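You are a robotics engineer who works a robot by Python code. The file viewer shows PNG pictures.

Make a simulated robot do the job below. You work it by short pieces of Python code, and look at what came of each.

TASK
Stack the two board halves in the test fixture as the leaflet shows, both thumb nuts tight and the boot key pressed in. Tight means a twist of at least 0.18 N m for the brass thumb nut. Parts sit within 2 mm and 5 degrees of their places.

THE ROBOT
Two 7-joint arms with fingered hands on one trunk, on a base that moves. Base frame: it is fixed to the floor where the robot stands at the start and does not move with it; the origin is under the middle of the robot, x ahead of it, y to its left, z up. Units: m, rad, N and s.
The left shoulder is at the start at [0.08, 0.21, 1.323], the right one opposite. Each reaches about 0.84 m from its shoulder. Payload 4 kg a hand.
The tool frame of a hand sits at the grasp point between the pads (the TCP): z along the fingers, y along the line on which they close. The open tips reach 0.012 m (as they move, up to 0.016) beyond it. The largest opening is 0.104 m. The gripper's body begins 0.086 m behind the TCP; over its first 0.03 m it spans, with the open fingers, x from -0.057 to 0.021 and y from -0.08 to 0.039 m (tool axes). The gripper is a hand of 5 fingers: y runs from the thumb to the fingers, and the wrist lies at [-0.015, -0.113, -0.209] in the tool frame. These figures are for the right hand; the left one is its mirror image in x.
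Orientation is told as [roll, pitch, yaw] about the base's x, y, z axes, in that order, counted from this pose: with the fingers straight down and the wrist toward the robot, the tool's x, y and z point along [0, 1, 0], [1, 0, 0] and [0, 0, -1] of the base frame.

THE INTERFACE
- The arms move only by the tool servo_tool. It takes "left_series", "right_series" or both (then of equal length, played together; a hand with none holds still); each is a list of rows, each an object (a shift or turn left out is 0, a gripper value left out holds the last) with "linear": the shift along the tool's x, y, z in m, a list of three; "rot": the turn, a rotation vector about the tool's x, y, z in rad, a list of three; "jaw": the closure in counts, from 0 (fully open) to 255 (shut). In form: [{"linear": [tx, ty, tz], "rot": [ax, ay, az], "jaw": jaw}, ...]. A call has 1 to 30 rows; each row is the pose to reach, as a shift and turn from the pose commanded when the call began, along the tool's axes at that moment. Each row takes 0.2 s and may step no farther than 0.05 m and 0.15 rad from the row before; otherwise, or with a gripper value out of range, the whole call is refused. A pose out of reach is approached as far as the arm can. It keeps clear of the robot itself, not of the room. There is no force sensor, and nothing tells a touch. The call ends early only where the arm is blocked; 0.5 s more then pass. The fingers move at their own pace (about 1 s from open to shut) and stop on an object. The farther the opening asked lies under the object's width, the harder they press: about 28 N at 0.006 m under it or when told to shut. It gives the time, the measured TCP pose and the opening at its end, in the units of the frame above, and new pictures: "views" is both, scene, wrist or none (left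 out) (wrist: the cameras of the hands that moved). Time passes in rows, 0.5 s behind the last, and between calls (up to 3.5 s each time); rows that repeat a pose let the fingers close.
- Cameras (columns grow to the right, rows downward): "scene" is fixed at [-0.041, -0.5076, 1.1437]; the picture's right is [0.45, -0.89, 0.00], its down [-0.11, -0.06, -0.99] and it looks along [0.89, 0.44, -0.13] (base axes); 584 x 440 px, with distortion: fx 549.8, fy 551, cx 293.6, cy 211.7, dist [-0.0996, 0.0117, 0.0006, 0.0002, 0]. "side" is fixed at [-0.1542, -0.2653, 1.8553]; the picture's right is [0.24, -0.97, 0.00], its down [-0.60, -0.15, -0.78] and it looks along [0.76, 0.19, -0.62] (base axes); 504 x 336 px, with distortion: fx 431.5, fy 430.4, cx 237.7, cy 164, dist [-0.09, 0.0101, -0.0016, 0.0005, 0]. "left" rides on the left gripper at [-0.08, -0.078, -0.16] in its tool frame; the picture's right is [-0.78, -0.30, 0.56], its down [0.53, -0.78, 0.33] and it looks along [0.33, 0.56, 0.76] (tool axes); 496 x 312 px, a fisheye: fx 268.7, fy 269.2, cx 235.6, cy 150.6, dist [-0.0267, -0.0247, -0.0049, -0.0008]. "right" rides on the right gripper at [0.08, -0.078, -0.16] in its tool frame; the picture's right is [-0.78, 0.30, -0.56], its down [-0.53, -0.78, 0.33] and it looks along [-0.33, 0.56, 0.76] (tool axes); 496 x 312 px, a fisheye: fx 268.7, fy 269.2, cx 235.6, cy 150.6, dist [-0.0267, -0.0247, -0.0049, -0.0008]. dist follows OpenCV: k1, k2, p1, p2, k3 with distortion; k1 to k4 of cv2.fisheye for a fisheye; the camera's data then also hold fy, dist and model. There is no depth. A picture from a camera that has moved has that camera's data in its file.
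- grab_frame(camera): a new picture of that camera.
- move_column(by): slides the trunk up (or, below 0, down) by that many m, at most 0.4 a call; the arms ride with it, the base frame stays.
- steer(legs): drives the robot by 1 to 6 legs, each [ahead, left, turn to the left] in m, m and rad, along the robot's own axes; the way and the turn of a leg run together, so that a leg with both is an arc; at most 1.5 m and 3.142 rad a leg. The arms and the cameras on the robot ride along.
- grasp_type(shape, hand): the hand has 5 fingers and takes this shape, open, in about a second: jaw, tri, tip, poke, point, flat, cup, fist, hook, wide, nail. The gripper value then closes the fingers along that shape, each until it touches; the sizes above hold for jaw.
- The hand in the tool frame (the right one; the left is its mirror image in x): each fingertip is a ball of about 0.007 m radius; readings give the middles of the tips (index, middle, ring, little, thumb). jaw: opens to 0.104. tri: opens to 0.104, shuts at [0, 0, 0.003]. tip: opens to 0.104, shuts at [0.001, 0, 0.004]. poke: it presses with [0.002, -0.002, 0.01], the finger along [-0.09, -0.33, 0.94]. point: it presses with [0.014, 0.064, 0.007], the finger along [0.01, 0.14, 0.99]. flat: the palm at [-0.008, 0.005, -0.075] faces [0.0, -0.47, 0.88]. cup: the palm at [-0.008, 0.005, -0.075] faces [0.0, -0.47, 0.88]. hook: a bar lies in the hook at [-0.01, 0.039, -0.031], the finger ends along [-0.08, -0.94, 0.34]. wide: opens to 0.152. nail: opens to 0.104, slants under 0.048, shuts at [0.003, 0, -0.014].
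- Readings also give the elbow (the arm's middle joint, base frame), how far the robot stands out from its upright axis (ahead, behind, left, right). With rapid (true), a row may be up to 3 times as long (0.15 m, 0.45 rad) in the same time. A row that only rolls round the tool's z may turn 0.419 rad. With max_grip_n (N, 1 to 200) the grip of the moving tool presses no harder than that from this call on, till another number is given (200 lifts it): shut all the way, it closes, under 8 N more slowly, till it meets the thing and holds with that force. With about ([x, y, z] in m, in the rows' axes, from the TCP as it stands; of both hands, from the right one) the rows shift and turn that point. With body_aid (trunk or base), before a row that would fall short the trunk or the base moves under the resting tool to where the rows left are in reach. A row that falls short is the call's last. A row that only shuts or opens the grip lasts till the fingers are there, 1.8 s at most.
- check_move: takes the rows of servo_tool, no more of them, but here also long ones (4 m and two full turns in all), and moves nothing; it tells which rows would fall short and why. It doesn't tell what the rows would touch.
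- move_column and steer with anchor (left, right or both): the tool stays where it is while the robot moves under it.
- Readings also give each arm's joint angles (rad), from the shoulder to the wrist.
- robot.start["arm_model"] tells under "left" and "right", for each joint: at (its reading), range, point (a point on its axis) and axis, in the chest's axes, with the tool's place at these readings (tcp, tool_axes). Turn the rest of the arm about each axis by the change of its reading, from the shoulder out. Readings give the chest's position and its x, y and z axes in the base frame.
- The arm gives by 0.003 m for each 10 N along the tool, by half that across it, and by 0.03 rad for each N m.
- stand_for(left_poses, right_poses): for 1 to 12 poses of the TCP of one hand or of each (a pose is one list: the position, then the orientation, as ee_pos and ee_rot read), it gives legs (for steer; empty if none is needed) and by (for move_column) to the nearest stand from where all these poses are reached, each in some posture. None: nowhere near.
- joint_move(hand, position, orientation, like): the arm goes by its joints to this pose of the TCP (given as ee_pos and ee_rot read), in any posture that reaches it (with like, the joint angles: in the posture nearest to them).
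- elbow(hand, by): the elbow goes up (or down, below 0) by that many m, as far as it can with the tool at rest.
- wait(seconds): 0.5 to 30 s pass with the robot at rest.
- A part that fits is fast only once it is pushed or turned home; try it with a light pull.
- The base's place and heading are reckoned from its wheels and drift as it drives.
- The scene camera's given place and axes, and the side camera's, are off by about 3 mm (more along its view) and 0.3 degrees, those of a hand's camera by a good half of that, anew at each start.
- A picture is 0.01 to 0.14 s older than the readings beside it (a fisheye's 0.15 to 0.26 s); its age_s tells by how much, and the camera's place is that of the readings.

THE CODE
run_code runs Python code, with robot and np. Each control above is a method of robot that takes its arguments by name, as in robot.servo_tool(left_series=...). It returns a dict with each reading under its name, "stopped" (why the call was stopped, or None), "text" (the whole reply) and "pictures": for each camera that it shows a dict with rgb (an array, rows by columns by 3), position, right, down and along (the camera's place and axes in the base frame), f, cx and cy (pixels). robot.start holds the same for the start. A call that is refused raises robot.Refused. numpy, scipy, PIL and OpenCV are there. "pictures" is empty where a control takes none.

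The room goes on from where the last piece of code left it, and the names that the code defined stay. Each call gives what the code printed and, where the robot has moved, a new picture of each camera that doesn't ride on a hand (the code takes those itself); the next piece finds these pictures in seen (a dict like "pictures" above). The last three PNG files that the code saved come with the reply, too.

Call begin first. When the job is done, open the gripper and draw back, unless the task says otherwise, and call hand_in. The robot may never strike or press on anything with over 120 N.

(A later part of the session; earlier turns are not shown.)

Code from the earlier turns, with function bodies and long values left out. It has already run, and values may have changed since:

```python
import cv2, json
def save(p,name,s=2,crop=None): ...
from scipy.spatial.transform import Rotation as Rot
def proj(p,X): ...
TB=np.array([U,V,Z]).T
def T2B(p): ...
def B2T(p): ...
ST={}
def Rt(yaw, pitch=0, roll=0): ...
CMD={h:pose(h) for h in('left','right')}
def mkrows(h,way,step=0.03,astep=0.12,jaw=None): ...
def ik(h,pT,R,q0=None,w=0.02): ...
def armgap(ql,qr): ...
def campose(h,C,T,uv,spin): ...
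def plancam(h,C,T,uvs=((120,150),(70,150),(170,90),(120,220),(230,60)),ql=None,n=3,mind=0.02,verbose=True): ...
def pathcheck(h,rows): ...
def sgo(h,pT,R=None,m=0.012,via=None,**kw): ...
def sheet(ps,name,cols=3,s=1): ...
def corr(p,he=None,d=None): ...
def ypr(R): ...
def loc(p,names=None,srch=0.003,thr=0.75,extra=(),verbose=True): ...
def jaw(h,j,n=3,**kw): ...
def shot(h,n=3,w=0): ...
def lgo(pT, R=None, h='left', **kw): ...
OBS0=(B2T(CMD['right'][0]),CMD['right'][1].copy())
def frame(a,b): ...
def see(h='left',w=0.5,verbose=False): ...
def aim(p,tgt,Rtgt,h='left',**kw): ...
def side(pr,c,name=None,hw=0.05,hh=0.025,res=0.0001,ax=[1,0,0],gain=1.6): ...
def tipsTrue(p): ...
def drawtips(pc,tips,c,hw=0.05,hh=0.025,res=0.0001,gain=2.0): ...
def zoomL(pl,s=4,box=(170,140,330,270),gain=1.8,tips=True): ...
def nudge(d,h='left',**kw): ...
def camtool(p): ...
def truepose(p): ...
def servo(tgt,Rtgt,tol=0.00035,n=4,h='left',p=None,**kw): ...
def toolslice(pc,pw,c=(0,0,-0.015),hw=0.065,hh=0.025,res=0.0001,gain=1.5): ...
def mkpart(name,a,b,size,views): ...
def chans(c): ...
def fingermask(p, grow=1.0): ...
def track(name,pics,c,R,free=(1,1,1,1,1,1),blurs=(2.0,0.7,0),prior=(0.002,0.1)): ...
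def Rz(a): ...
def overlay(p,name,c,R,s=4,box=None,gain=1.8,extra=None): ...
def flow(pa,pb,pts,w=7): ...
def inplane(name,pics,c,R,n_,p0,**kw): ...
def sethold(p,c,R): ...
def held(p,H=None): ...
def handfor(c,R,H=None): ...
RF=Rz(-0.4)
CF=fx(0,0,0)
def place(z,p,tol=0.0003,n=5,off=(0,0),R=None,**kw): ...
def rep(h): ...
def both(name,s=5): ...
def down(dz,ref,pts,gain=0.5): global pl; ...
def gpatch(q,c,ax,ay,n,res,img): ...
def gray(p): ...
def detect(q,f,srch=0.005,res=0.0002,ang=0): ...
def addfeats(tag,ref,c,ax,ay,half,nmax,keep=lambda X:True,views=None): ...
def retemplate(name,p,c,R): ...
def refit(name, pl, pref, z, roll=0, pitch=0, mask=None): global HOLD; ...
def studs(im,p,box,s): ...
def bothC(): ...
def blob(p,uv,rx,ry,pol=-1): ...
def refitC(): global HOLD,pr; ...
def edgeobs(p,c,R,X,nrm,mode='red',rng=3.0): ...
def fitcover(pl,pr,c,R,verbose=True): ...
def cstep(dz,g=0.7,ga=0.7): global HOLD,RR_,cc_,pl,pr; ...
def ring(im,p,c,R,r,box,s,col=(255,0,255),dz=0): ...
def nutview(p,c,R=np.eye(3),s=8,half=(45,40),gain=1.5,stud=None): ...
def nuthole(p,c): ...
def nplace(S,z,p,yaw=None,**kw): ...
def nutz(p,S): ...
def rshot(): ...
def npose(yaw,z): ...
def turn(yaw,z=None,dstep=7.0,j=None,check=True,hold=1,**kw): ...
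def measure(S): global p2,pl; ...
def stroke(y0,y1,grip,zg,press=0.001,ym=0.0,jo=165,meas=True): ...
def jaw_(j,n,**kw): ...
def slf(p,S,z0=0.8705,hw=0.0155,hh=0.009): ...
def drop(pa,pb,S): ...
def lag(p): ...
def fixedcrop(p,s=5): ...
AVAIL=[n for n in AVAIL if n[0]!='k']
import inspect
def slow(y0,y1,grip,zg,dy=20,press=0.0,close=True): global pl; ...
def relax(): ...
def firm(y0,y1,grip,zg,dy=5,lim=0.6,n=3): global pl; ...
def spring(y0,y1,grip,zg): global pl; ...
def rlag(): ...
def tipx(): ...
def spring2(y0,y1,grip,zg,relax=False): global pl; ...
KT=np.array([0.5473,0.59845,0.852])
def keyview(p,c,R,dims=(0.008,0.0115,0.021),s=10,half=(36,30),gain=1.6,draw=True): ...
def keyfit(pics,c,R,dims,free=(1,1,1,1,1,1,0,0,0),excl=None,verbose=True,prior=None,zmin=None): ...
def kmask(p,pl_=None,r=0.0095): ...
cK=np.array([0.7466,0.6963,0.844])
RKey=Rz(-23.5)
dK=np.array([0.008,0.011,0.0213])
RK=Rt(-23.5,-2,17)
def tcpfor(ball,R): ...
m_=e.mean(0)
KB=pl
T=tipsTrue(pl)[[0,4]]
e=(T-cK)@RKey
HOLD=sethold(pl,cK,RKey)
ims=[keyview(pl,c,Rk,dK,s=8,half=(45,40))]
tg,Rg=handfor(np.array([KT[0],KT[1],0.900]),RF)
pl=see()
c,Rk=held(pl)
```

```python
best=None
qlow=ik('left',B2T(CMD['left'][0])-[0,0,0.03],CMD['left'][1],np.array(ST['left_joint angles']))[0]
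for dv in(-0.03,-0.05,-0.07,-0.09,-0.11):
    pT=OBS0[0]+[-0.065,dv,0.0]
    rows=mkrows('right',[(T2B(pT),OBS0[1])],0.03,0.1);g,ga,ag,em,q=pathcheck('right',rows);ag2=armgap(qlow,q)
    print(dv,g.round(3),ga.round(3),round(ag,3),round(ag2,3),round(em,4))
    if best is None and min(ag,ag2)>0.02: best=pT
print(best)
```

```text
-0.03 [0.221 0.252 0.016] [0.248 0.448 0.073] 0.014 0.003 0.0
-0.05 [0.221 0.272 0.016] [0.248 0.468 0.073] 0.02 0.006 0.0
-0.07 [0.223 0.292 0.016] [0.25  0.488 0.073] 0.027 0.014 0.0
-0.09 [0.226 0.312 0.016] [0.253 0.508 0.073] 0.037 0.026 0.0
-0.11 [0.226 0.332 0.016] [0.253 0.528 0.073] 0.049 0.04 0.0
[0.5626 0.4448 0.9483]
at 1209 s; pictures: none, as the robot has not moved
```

```python
OBSK=best
sgo('right',OBSK,OBS0[1],m=0.005)
pr=shot('right',8,0.5);loc(pr,AVAIL,verbose=True,srch=0.005)
pl=shot('left',8,0.5);loc(pl,AVAIL,verbose=True,srch=0.004)
c,Rk=held(pl);print(c,Rot.from_matrix(Rk).as_euler('xyz',degrees=True))
def kmaskL(p):
    q=corr(p);m=np.ones((312,496),np.uint8);t,R=truepose(p);tp=np.array(p['tips'])
    def ball(x,r):
        X=T2B(t)+R@x;uv=proj(q,X);cv2.circle(m,(int(uv[0]*16),int(uv[1]*16)),int(16*269*r/np.linalg.norm(X-q['position'])),0,-1,8,4)
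    for s in np.linspace(0,1,8): ball(tp[4]+s*np.array([0,-0.010,-0.019]),0.0082+0.002*s)
    p['kmask']=m;return m
kmaskL(pl)
pr['kb']=1.25
q=corr(pr);m=np.ones((312,496),np.uint8)
for t in tipsTrue(pl)[[0,4]]:
    uv=proj(q,T2B(t));cv2.circle(m,(int(uv[0]*16),int(uv[1]*16)),int(16*269*0.0078/np.linalg.norm(T2B(t)-q['position'])),0,-1,8,4)
pr['kmask']=m
c1,R1k,_=keyfit([pl,pr],c,Rk,dK)
ims=[keyview(pl,c1,R1k,dK),keyview(pr,c1,R1k,dK)]
sheet(ims,'a.png',2,1)
side(pr,[c[0],c[1],0.880],'b.png',hw=0.03,hh=0.028,res=0.00007)
```

```text
loc right [-0.67  0.57  0.56] [ 0.03 -0.02  0.03] {'s2': 0.41, 's4': 0.14, 'lf9': 0.06}
loc left [-0.33 -0.98  0.93] [-0.01 -0.04 -0.05] {'s2': 0.11, 's3': 0.17, 's4': 0.59, 'lf0': 0.18, 'lf3': 0.05, 'lf5': 0.25, 'lf6': 0.06, 'lf7': 0.13, 'lf8': 0.09, 'lf9': 0.16, 'lf10': 0.08, 'lf11': 0.54, 'ph0': 0.33, 'ph2': 0.16, 'lb0': 0.06}
[0.5478 0.5984 0.9008] [-0.0443 -0.197  -0.5386]
  key top [548.02 597.36 900.37] bottom [547.58 597.69 879.08] rpy [ 0.81  1.24 -3.94] dims [ 8.  11.  21.3] rms 9.41
at 1212 s; pictures: scene, side, a.png, b.png
```

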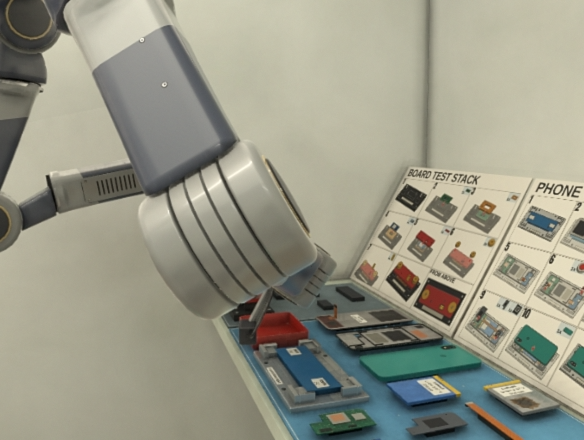

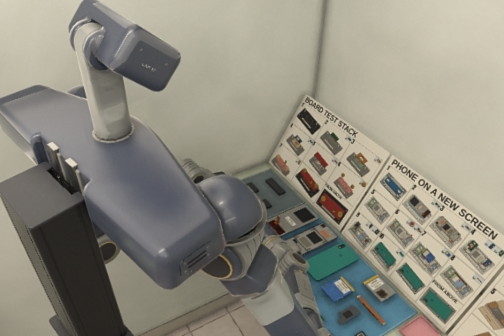

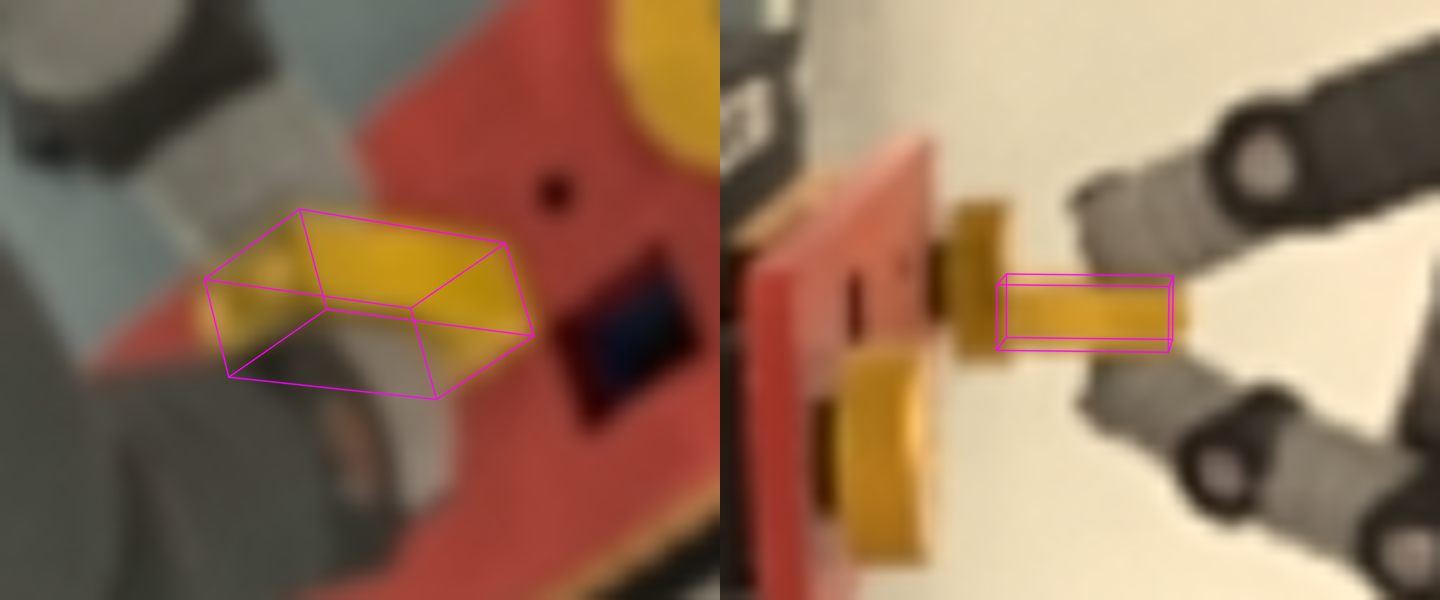

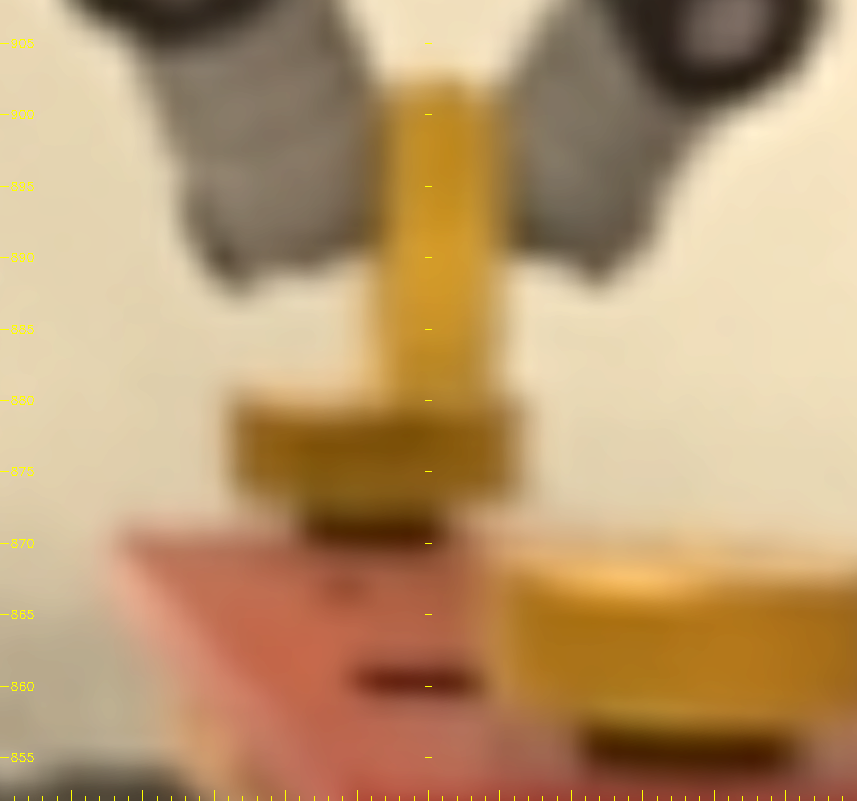

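```python
kmaskL(KB)
cb_,Rb_,_=keyfit([KB],cK,RKey,dK,free=(1,1,0,1,1,1,0,0,0))
c,Rk=held(pl);cn_,Rn_,_=keyfit([pl],c,Rk,dK,free=(1,1,0,1,1,1,0,0,0));print(c)
def fixed(p,s=12):
    g=p['rgbf'][180:215,230:278].astype(np.float32);Y=(g[...,1]-g[...,2]);Y=cv2.resize(Y,None,fx=s,fy=s,interpolation=cv2.INTER_CUBIC);return np.clip(Y/Y.max()*255,0,255).astype(np.uint8)
a,b=fixed(KB),fixed(pl)
KC=pl
pl=place(0.8850,pl,off=(KT[0]-CF[0],KT[1]-CF[1]),m=-0.006,n=3)
pl=shot('left',8,0.2);loc(pl,AVAIL,verbose=False,srch=0.004);p2=shot('right',8);p2['d']=pr['d'];c,Rk=held(pl)
def win(im,p,s,half=(36,30),c=None,R=None):
    q=corr(p);uv=proj(q,T2B(c+R@[0,0,-dK[2]/2]));box=np.array([max(0,int(uv[0]-half[0])),max(0,int(uv[1]-half[1]))])
    W=np.array([0.5476,0.5982,0.860])+np.array([[a*0.0054,b*0.00725,0] for a,b in((1,1),(1,-1),(-1,-1),(-1,1))])@RF.T
    cv2.polylines(im,[np.int32(((proj(q,T2B(W))-box+.5)*s-.5)*16)],True,(0,255,0),1,cv2.LINE_AA,4);return im
def kv(p,c,R,s=10): return win(keyview(p,c,R,dK,s=s),p,s,c=c,R=R)
sheet([kv(pl,c,Rk),kv(p2,c,Rk),np.dstack([a,b,b])],'a.png',3,1)
side(p2,[KT[0],KT[1],0.872],'b.png',hw=0.025,hh=0.02,res=0.00005)
```

```text
key top [747.2  696.36 844.  ] bottom [745.66 696.71 822.76] rpy [ -0.94   4.17 -25.62] dims [ 8.  11.  21.3] rms 3.54
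  key top [547.73 597.2  900.83] bottom [547.44 597.4  879.53] rpy [ 0.5   0.8  -2.22] dims [ 8.  11.  21.3] rms 4.48
[0.5478 0.5984 0.9008]
  seen left [547.12 597.03 883.71] [-0.4 -1.9 16.8] cmd-true [1.46 0.97 0.42]
  => part err mm [-10.21 -22.33 884.76] ang [-0.11 -0.19 -0.17]
Traceback (most recent call last):
  File "code134", line 10, in <module>
    pl=shot('left',8,0.2);loc(pl,AVAIL,verbose=False,srch=0.004);p2=shot('right',8);p2['d']=pr['d'];c,Rk=held(pl)
  File "code24", line 9, in shot
    p=avgpic(h,n,w);p['h']=h;return p
  File "code10", line 6, in avgpic
    p=pic(h,w);acc=[p['rgb'].astype(np.float32)]
  File "code6", line 65, in pic
    if w: upd(robot.wait(seconds=w))
              ~~~~~~~~~~^^^^^^^^^^^
Refused: 0.2 is not a number from 0.5 to 30
at 1214 s; pictures: scene, side
```

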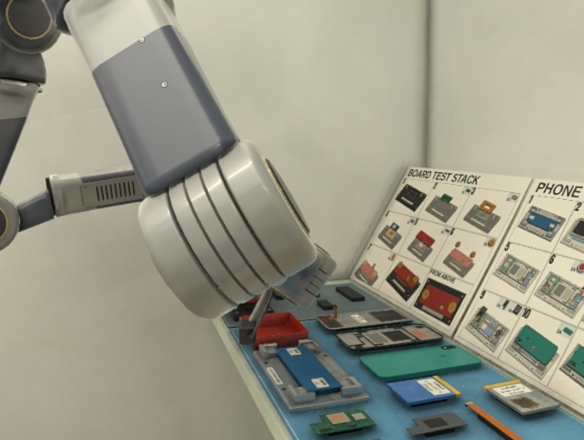

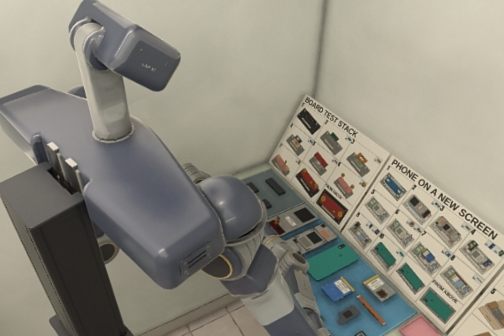

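```python
pl=shot('left',8,0.5);loc(pl,AVAIL,verbose=False,srch=0.004);p2=shot('right',8);p2['d']=pr['d'];c,Rk=held(pl)
def win(im,p,s,half=(36,30),c=None,R=None):
    q=corr(p);uv=proj(q,T2B(c+R@[0,0,-dK[2]/2]));box=np.array([max(0,int(uv[0]-half[0])),max(0,int(uv[1]-half[1]))])
    W=np.array([0.5476,0.5982,0.860])+np.array([[a*0.0054,b*0.00725,0] for a,b in((1,1),(1,-1),(-1,-1),(-1,1))])@RF.T
    cv2.polylines(im,[np.int32(((proj(q,T2B(W))-box+.5)*s-.5)*16)],True,(0,255,0),1,cv2.LINE_AA,4);return im
def kv(p,c,R,s=10): return win(keyview(p,c,R,dK,s=s),p,s,c=c,R=R)
sheet([kv(pl,c,Rk),kv(p2,c,Rk),np.dstack([a,b,b])],'a.png',3,1)
side(p2,[KT[0],KT[1],0.872],'b.png',hw=0.025,hh=0.02,res=0.00005)
print(c,ST['left_finger_gap'])
```

```text
[0.5474 0.5986 0.8848] 0.0038
at 1214 s; pictures: scene, side, b.png
```

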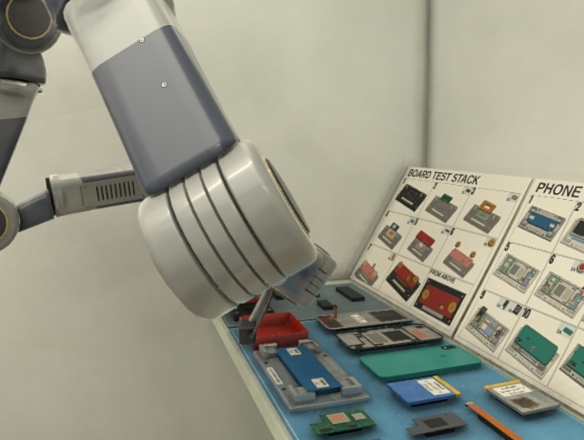

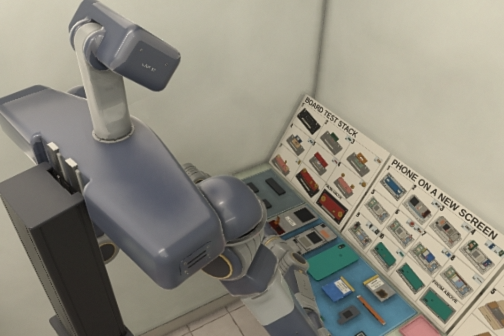

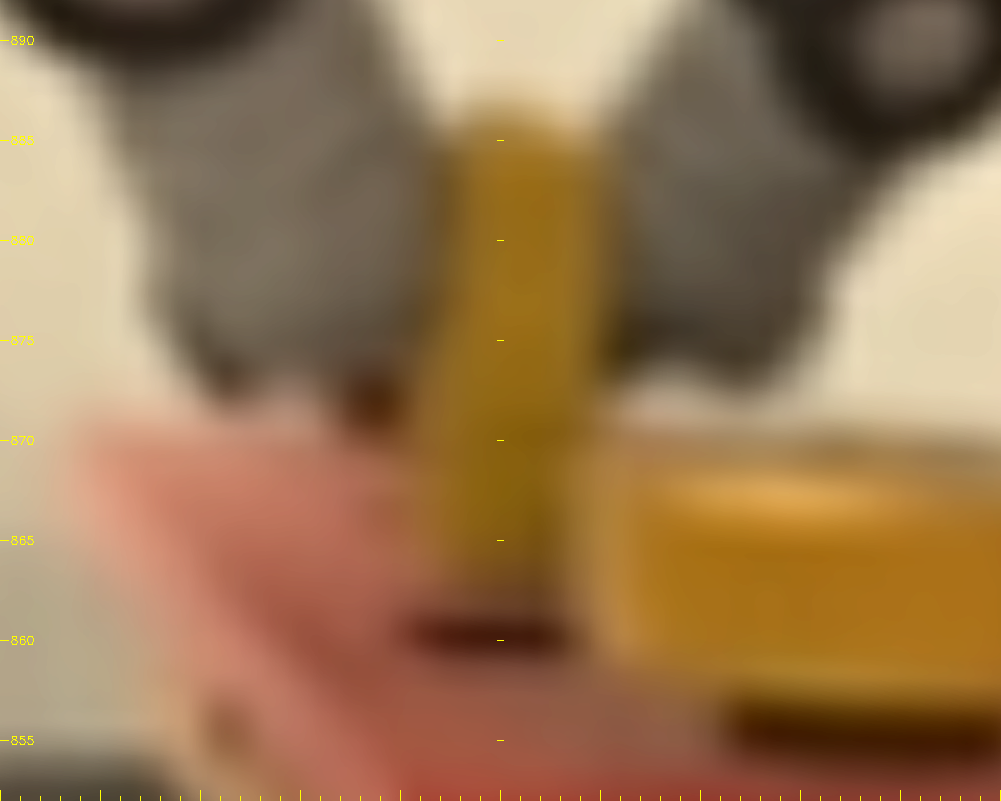

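```python
sheet([kv(pl,c,Rk),kv(p2,c,Rk),np.dstack([a,b,b]),keyview(pl,c,Rk,dK,draw=False,gain=2.2)],'c.png',2,1)
```

```text
at 1214 s; pictures: c.png
```

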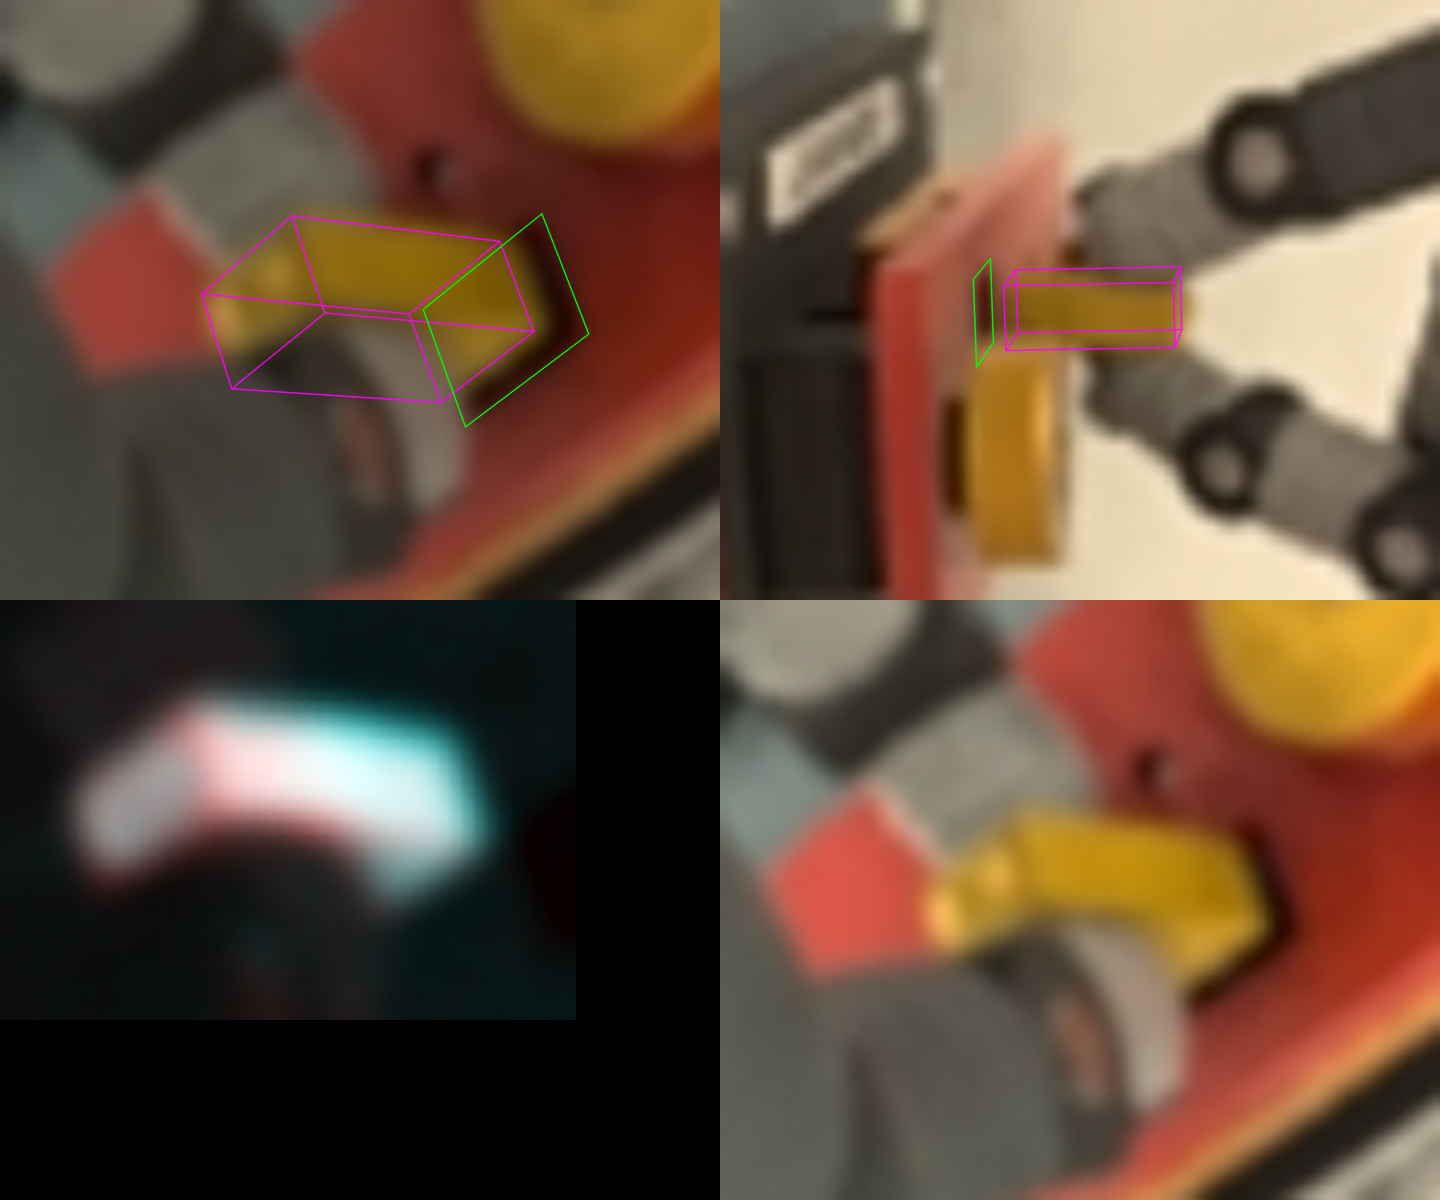

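```python
kmaskL(pl)
cA,RA,_=keyfit([pl],c,Rk,dK,free=(1,1,0,1,1,1,0,0,0))
cB_,RB_,_=keyfit([pl],c,Rk,dK,free=(1,1,0,0,0,1,0,0,0))
cC_,RC_,_=keyfit([pl],c,Rk,dK,free=(1,1,0,0,0,0,0,0,0))
Rn=Rot.from_euler('xyz',[0,0.8,-1.5],degrees=True).as_matrix()
cD,RD,_=keyfit([pl],c,Rn,dK,free=(1,1,0,0,0,0,0,0,0))
HOLD=sethold(pl,cD,RD)
pl=place(0.8835,pl,off=(KT[0]-CF[0],KT[1]-CF[1]),m=-0.006,n=4)
ims=[]
def kstep(dz,gain=0.6):
    global pl,p2
    c,Rk=held(pl);e=(c+Rk@[0,0,-dK[2]]-KT)[:2]
    nudge([-e[0]*1000*gain,-e[1]*1000*gain,-dz],step=0.001,m=-0.006)
    pl=see();p2=shot('right');p2['d']=pr['d'];c,Rk=held(pl);kmaskL(pl)
    print(' model top',(c*1000).round(2),'gap',ST['left_finger_gap'],tipx())
    ims.extend([kv(pl,c,Rk,s=7),kv(p2,c,Rk,s=7)])
kstep(2);kstep(2)
sheet(ims,'a.png',2,1)
```

```text
key top [547.41 597.79 884.78] bottom [546.99 597.58 863.48] rpy [-0.62  1.11 -2.7 ] dims [ 8.  11.  21.3] rms 3.61
  key top [547.19 597.71 884.78] bottom [547.26 597.66 863.48] rpy [-0.11 -0.2  -2.92] dims [ 8.  11.  21.3] rms 3.67
  key top [547.13 597.74 884.78] bottom [547.2  597.7  863.48] rpy [-0.11 -0.2  -0.57] dims [ 8.  11.  21.3] rms 3.69
  key top [547.32 597.7  884.78] bottom [547.03 597.71 863.48] rpy [-0.   0.8 -1.5] dims [ 8.  11.  21.3] rms 3.59
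  seen left [547.59 598.12 882.42] [ 0.6 -2.3 16.7] cmd-true [0.99 0.63 0.43]
  seen left [546.28 597.86 881.82] [ 0.6 -2.3 16.8] cmd-true [1.97 0.64 1.06]
  seen left [547.33 597.76 882.25] [ 0.6 -2.4 16.8] cmd-true [1.57 0.69 1.1 ]
  => part err mm [-10.07 -22.48 883.3 ] ang [-0.06  0.38 -0.07]
  seen left [546.86 597.32 881.05] [ 0.6 -2.3 16.8] cmd-true [2.01 1.17 0.31]
 model top [547.02 597.97 882.09] gap 0.005 [[-2.2, 9.3, 3.5], [9.0, -1.9, -59.5], [0.6, -9.0, 2.9]]
  seen left [547.11 597.94 879.6 ] [ 0.6 -2.4 16.8] cmd-true [ 2.03  0.85 -0.25]
 model top [547.27 598.59 880.65] gap 0.0049 [[-2.2, 9.3, 3.5], [9.0, -1.9, -59.5], [-1.1, -9.3, 3.5]]
at 1220 s; pictures: scene, side, a.png
```

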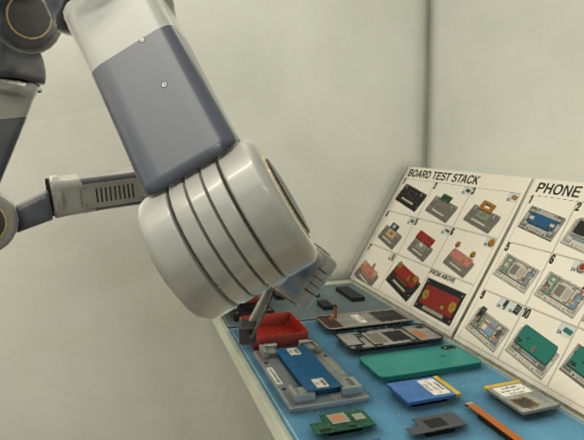

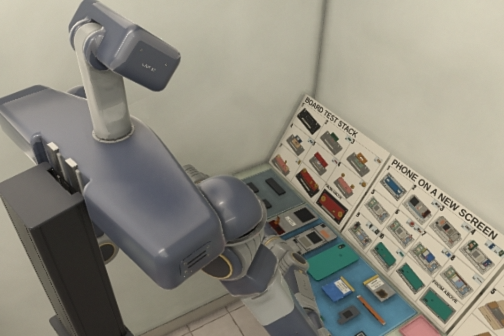

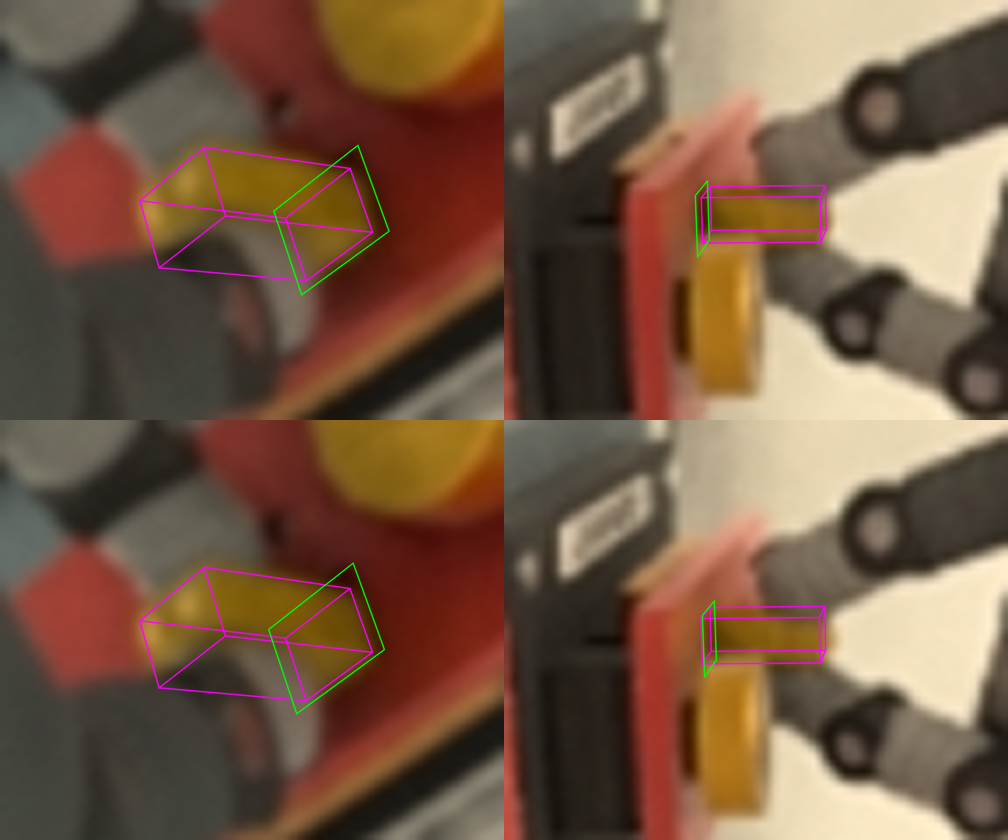

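```python
ims=[];KS=[pl]
for i in range(4):
    kstep(1.5);KS.append(pl)
    c,Rk=held(pl)
    if B2T(CMD['left'][0])[2]-truepose(pl)[0][2]<-0.0012: break
sheet(ims,'a.png',4,1)
```

```text
seen left [547.44 597.87 879.18] [ 0.6 -2.4 16.8] cmd-true [ 1.8   0.84 -1.32]
 model top [547.59 598.52 880.22] gap 0.005 [[-2.2, 9.3, 3.5], [9.0, -1.9, -59.5], [-1.1, -9.3, 3.5]]
at 1221 s; pictures: scene, side
```

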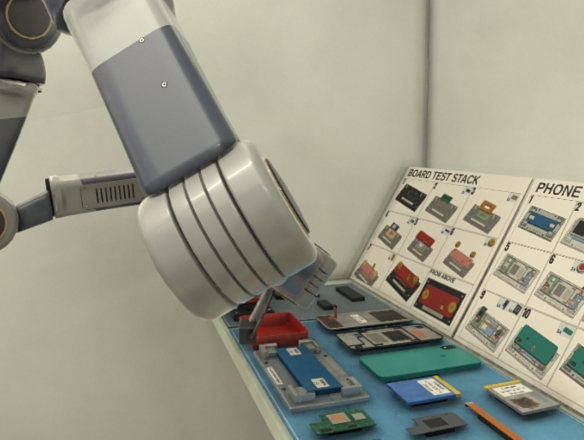

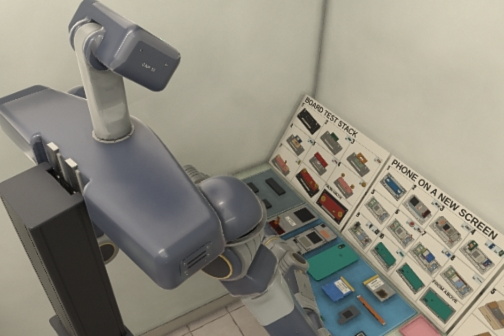

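```python
pl=shot('left',8,0.5);loc(pl,AVAIL,verbose=False,srch=0.004);p2=shot('right',8);p2['d']=pr['d'];c,Rk=held(pl);kmaskL(pl)
sheet([kv(pl,c,Rk),kv(p2,c,Rk),keyview(pl,c,Rk,dK,draw=False,gain=2.6),keyview(p2,c,Rk,dK,draw=False,gain=2.0)],'c.png',2,1)
side(p2,[KT[0],KT[1],0.872],'b.png',hw=0.025,hh=0.02,res=0.00005,gain=2.0)
keyfit([pl],c,Rk,dK,free=(1,1,0,1,1,1,0,0,0));print(c)
```

```text
key top [548.81 598.92 880.22] bottom [546.58 598.63 859.04] rpy [-1.21  5.95 -3.92] dims [ 8.  11.  21.3] rms 3.48
[0.5477 0.5986 0.8802]
at 1222 s; pictures: scene, side, c.png, b.png
```

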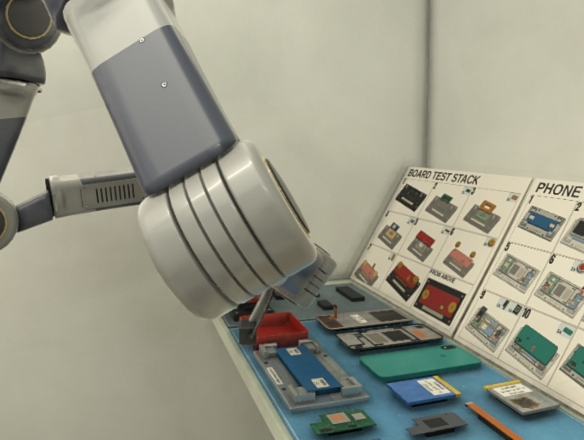

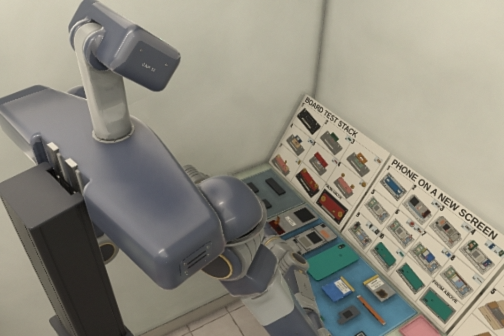

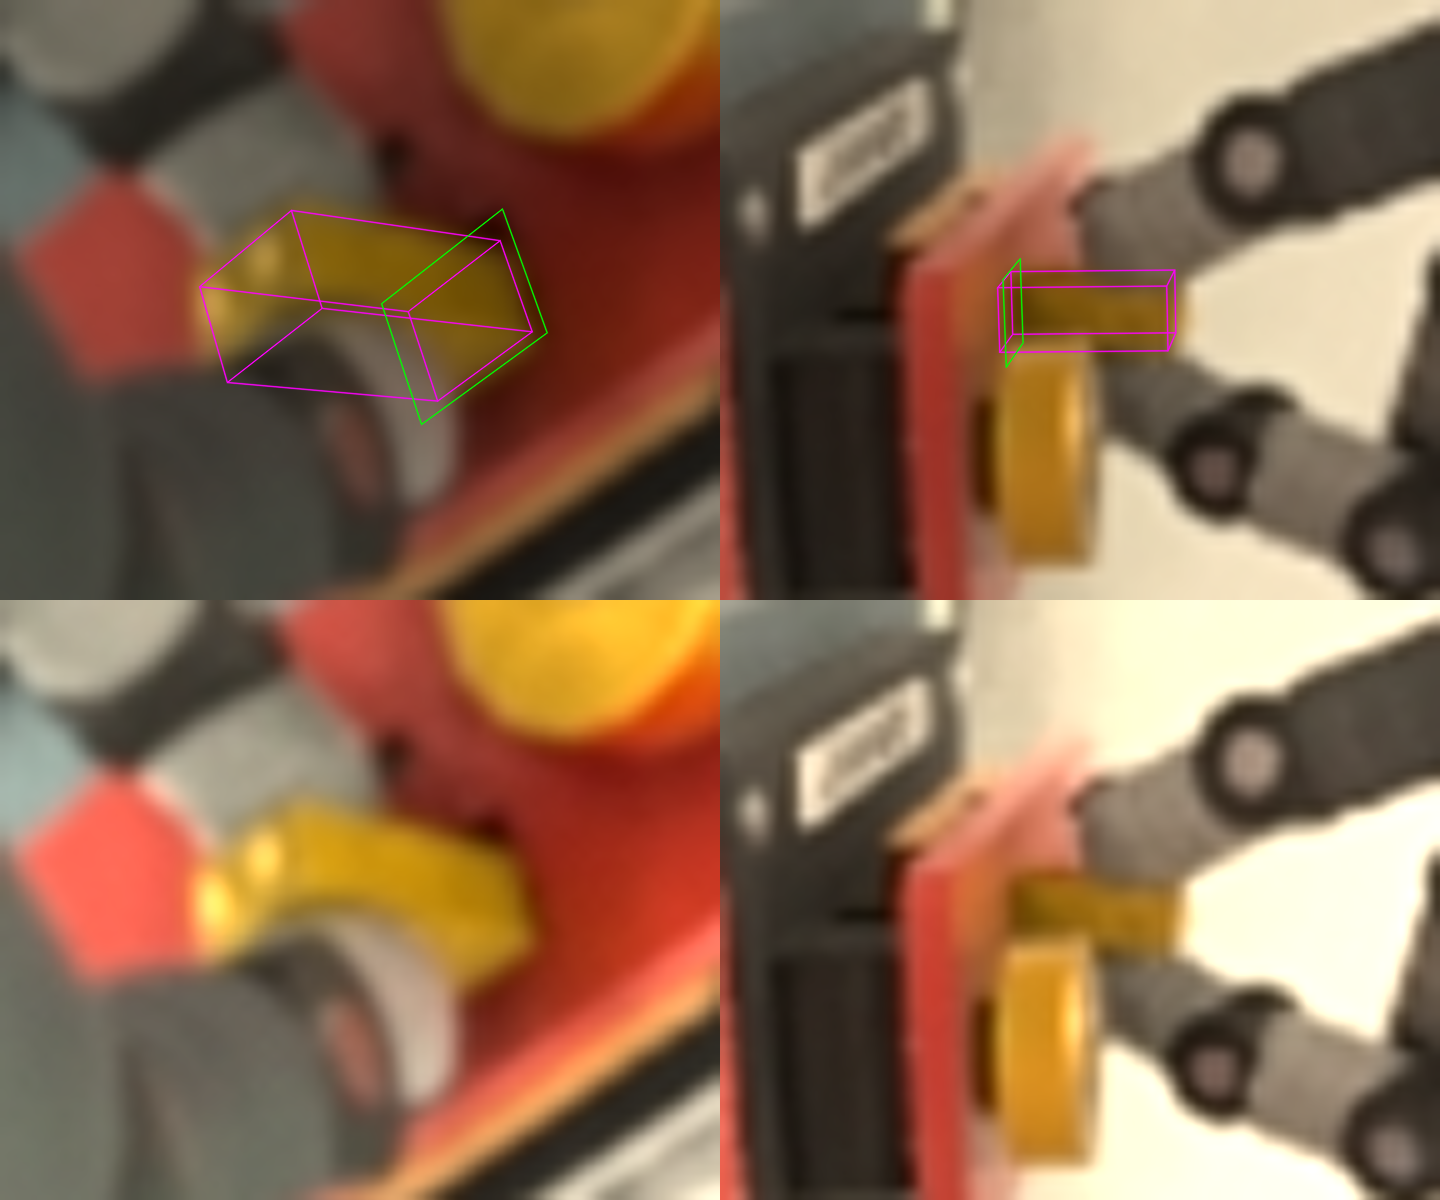

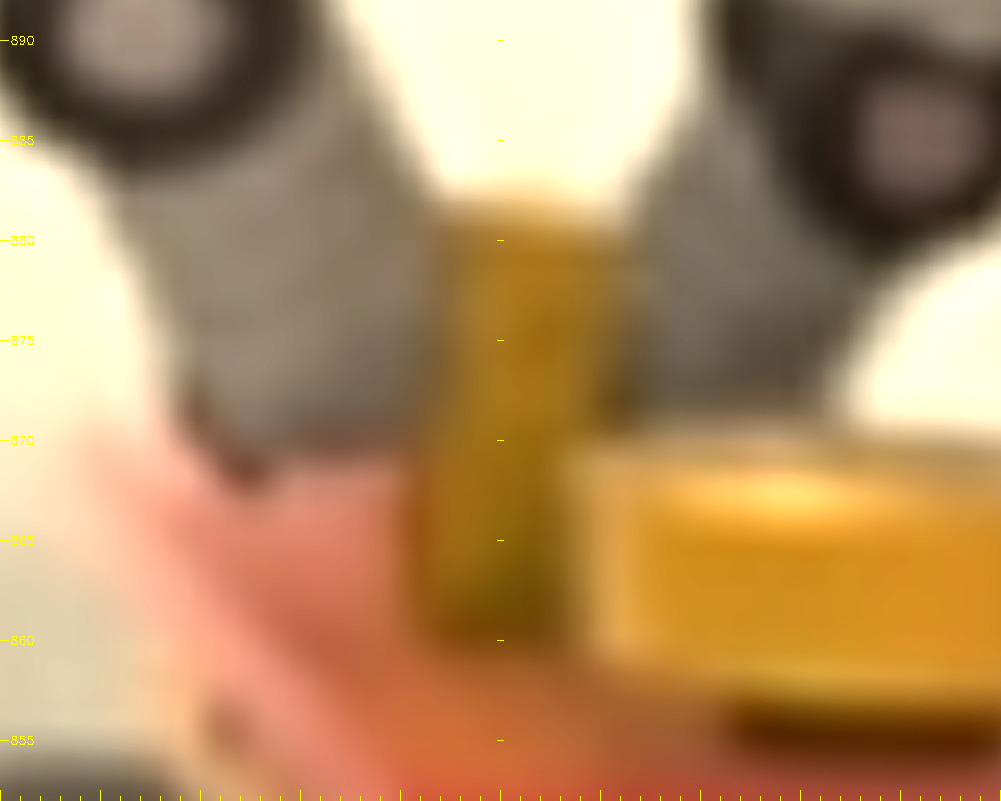

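```python
nudge([0,0,6],step=0.002,m=-0.006);nudge([0,0,22],step=0.008,m=-0.006)
sgo('right',OBS0[0]+[-0.005,-0.045,0.0],OBS0[1],m=0.005)
pr=shot('right',8,0.5);loc(pr,AVAIL,verbose=True,srch=0.005)
pl=shot('left',8,0.5);loc(pl,AVAIL,verbose=False,srch=0.004);c,Rk=held(pl);kmaskL(pl);print(c,tipx())
keyfit([pl],c,Rk,dK,free=(1,1,0,1,1,1,0,0,0))
side(pr,[KT[0],KT[1],0.895],'b.png',hw=0.02,hh=0.02,res=0.00004,gain=1.2)
sheet([kv(pl,c,Rk),kv(pr,c,Rk)],'c.png',2,1)
```

```text
loc right [ 0.83  0.27 -0.22] [-0.07  0.1  -0.  ] {'s4': 0.03, 'lf8': 0.31, 'lf9': 0.2, 'lf10': 0.09, 'ph0': 0.12, 'ph2': 0.33}
[0.548  0.5984 0.9063] [[-2.2, 9.3, 3.5], [9.0, -1.9, -59.5], [-0.6, -10.1, 3.2]]
  key top [548.43 597.93 906.3 ] bottom [546.69 597.25 885.09] rpy [-1.76  4.7   0.7 ] dims [ 8.  11.  21.3] rms 4.04
at 1226 s; pictures: scene, side, b.png, c.png
```

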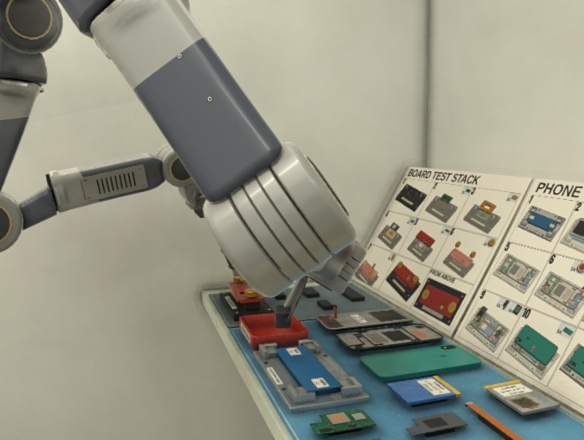

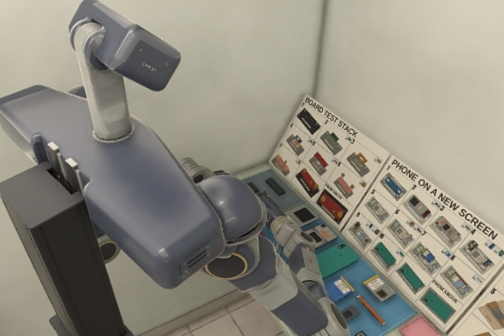

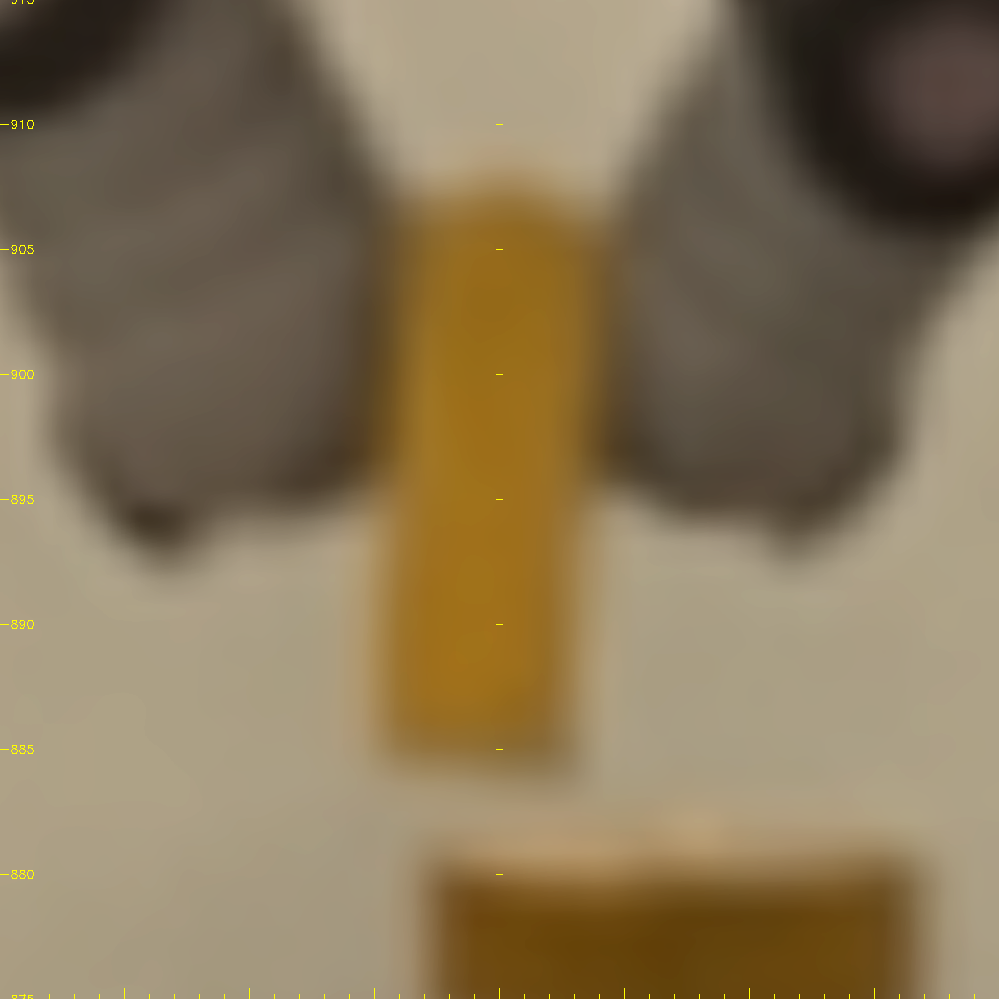

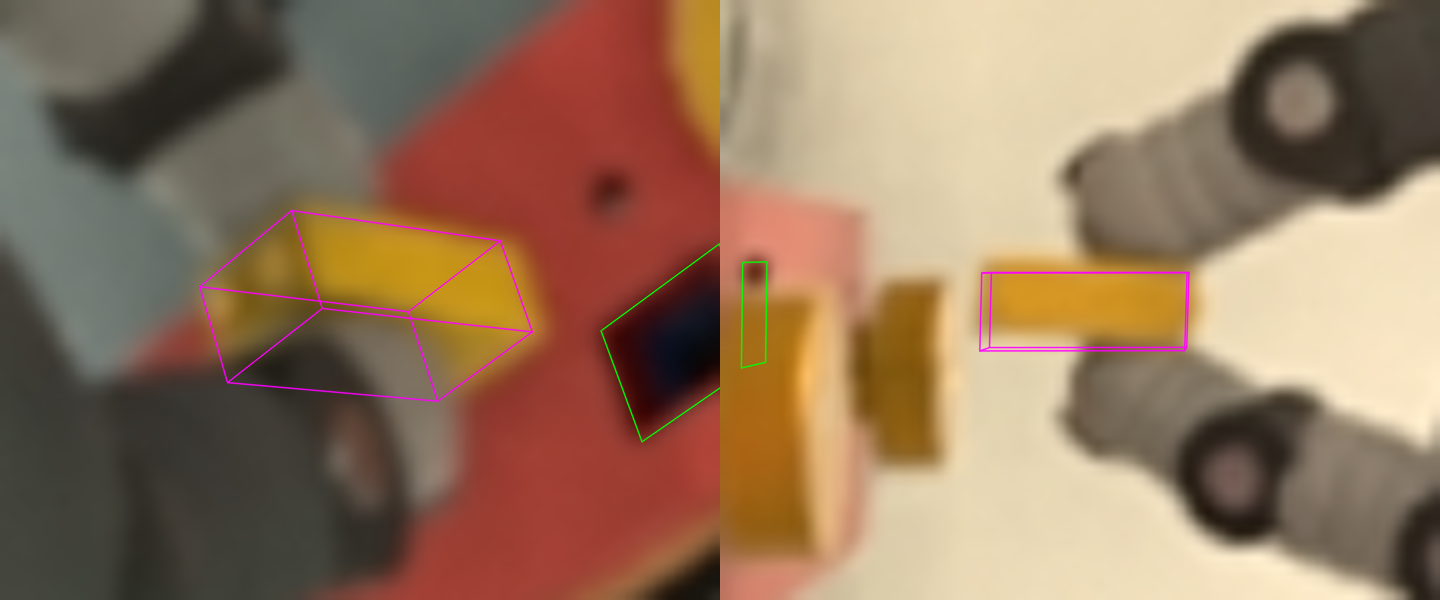

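```python
dK=np.array([0.008,0.011,0.022])
Rn=Rot.from_euler('xyz',[-1.0,4.1,-0.5],degrees=True).as_matrix()
cA,RA,_=keyfit([pl],np.array([c[0],c[1],0.9064]),Rn,dK,free=(1,1,0,1,1,1,0,0,0))
cD,RD,_=keyfit([pl],np.array([c[0],c[1],0.9064]),Rn,dK,free=(1,1,0,1,0,0,0,0,0))
HOLD=sethold(pl,cD,RD)
pl=place(0.9060,pl,off=(KT[0]-CF[0],KT[1]-CF[1]),m=-0.006,n=4)
pl=shot('left',8,0.5);loc(pl,AVAIL,verbose=False,srch=0.004);p2=shot('right',8);p2['d']=pr['d'];c,Rk=held(pl);kmaskL(pl);print(c,tipx())
keyfit([pl],c,Rk,dK,free=(1,1,0,1,1,1,0,0,0))
side(p2,[KT[0],KT[1],0.895],'b.png',hw=0.02,hh=0.02,res=0.00004,gain=1.2)
sheet([kv(pl,c,Rk),kv(p2,c,Rk)],'c.png',2,1)
```

```text
key top [548.37 597.93 906.4 ] bottom [547.12 597.81 884.44] rpy [-0.23  3.26  1.15] dims [ 8. 11. 22.] rms 3.87
  key top [548.6  597.99 906.4 ] bottom [547.02 597.71 884.46] rpy [-0.77  4.1  -0.48] dims [ 8. 11. 22.] rms 3.92
  seen left [546.58 598.78 905.08] [ 0.9 -6.7 17.5] cmd-true [1.45 0.41 0.32]
  seen left [546.43 598.2  904.32] [ 0.9 -6.7 17.5] cmd-true [1.66 0.6  0.87]
  => part err mm [-10.47 -22.51 905.52] ang [ 0.09 -0.25  0.28]
[0.5471 0.5984 0.9056] [[-2.2, 9.3, 3.5], [9.0, -1.9, -59.5], [-0.6, -10.1, 3.2]]
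  key top [546.97 598.34 905.55] bottom [547.3  598.57 883.56] rpy [ 0.58 -0.89  1.28] dims [ 8. 11. 22.] rms 3.8
at 1229 s; pictures: scene, side, b.png, c.png
```

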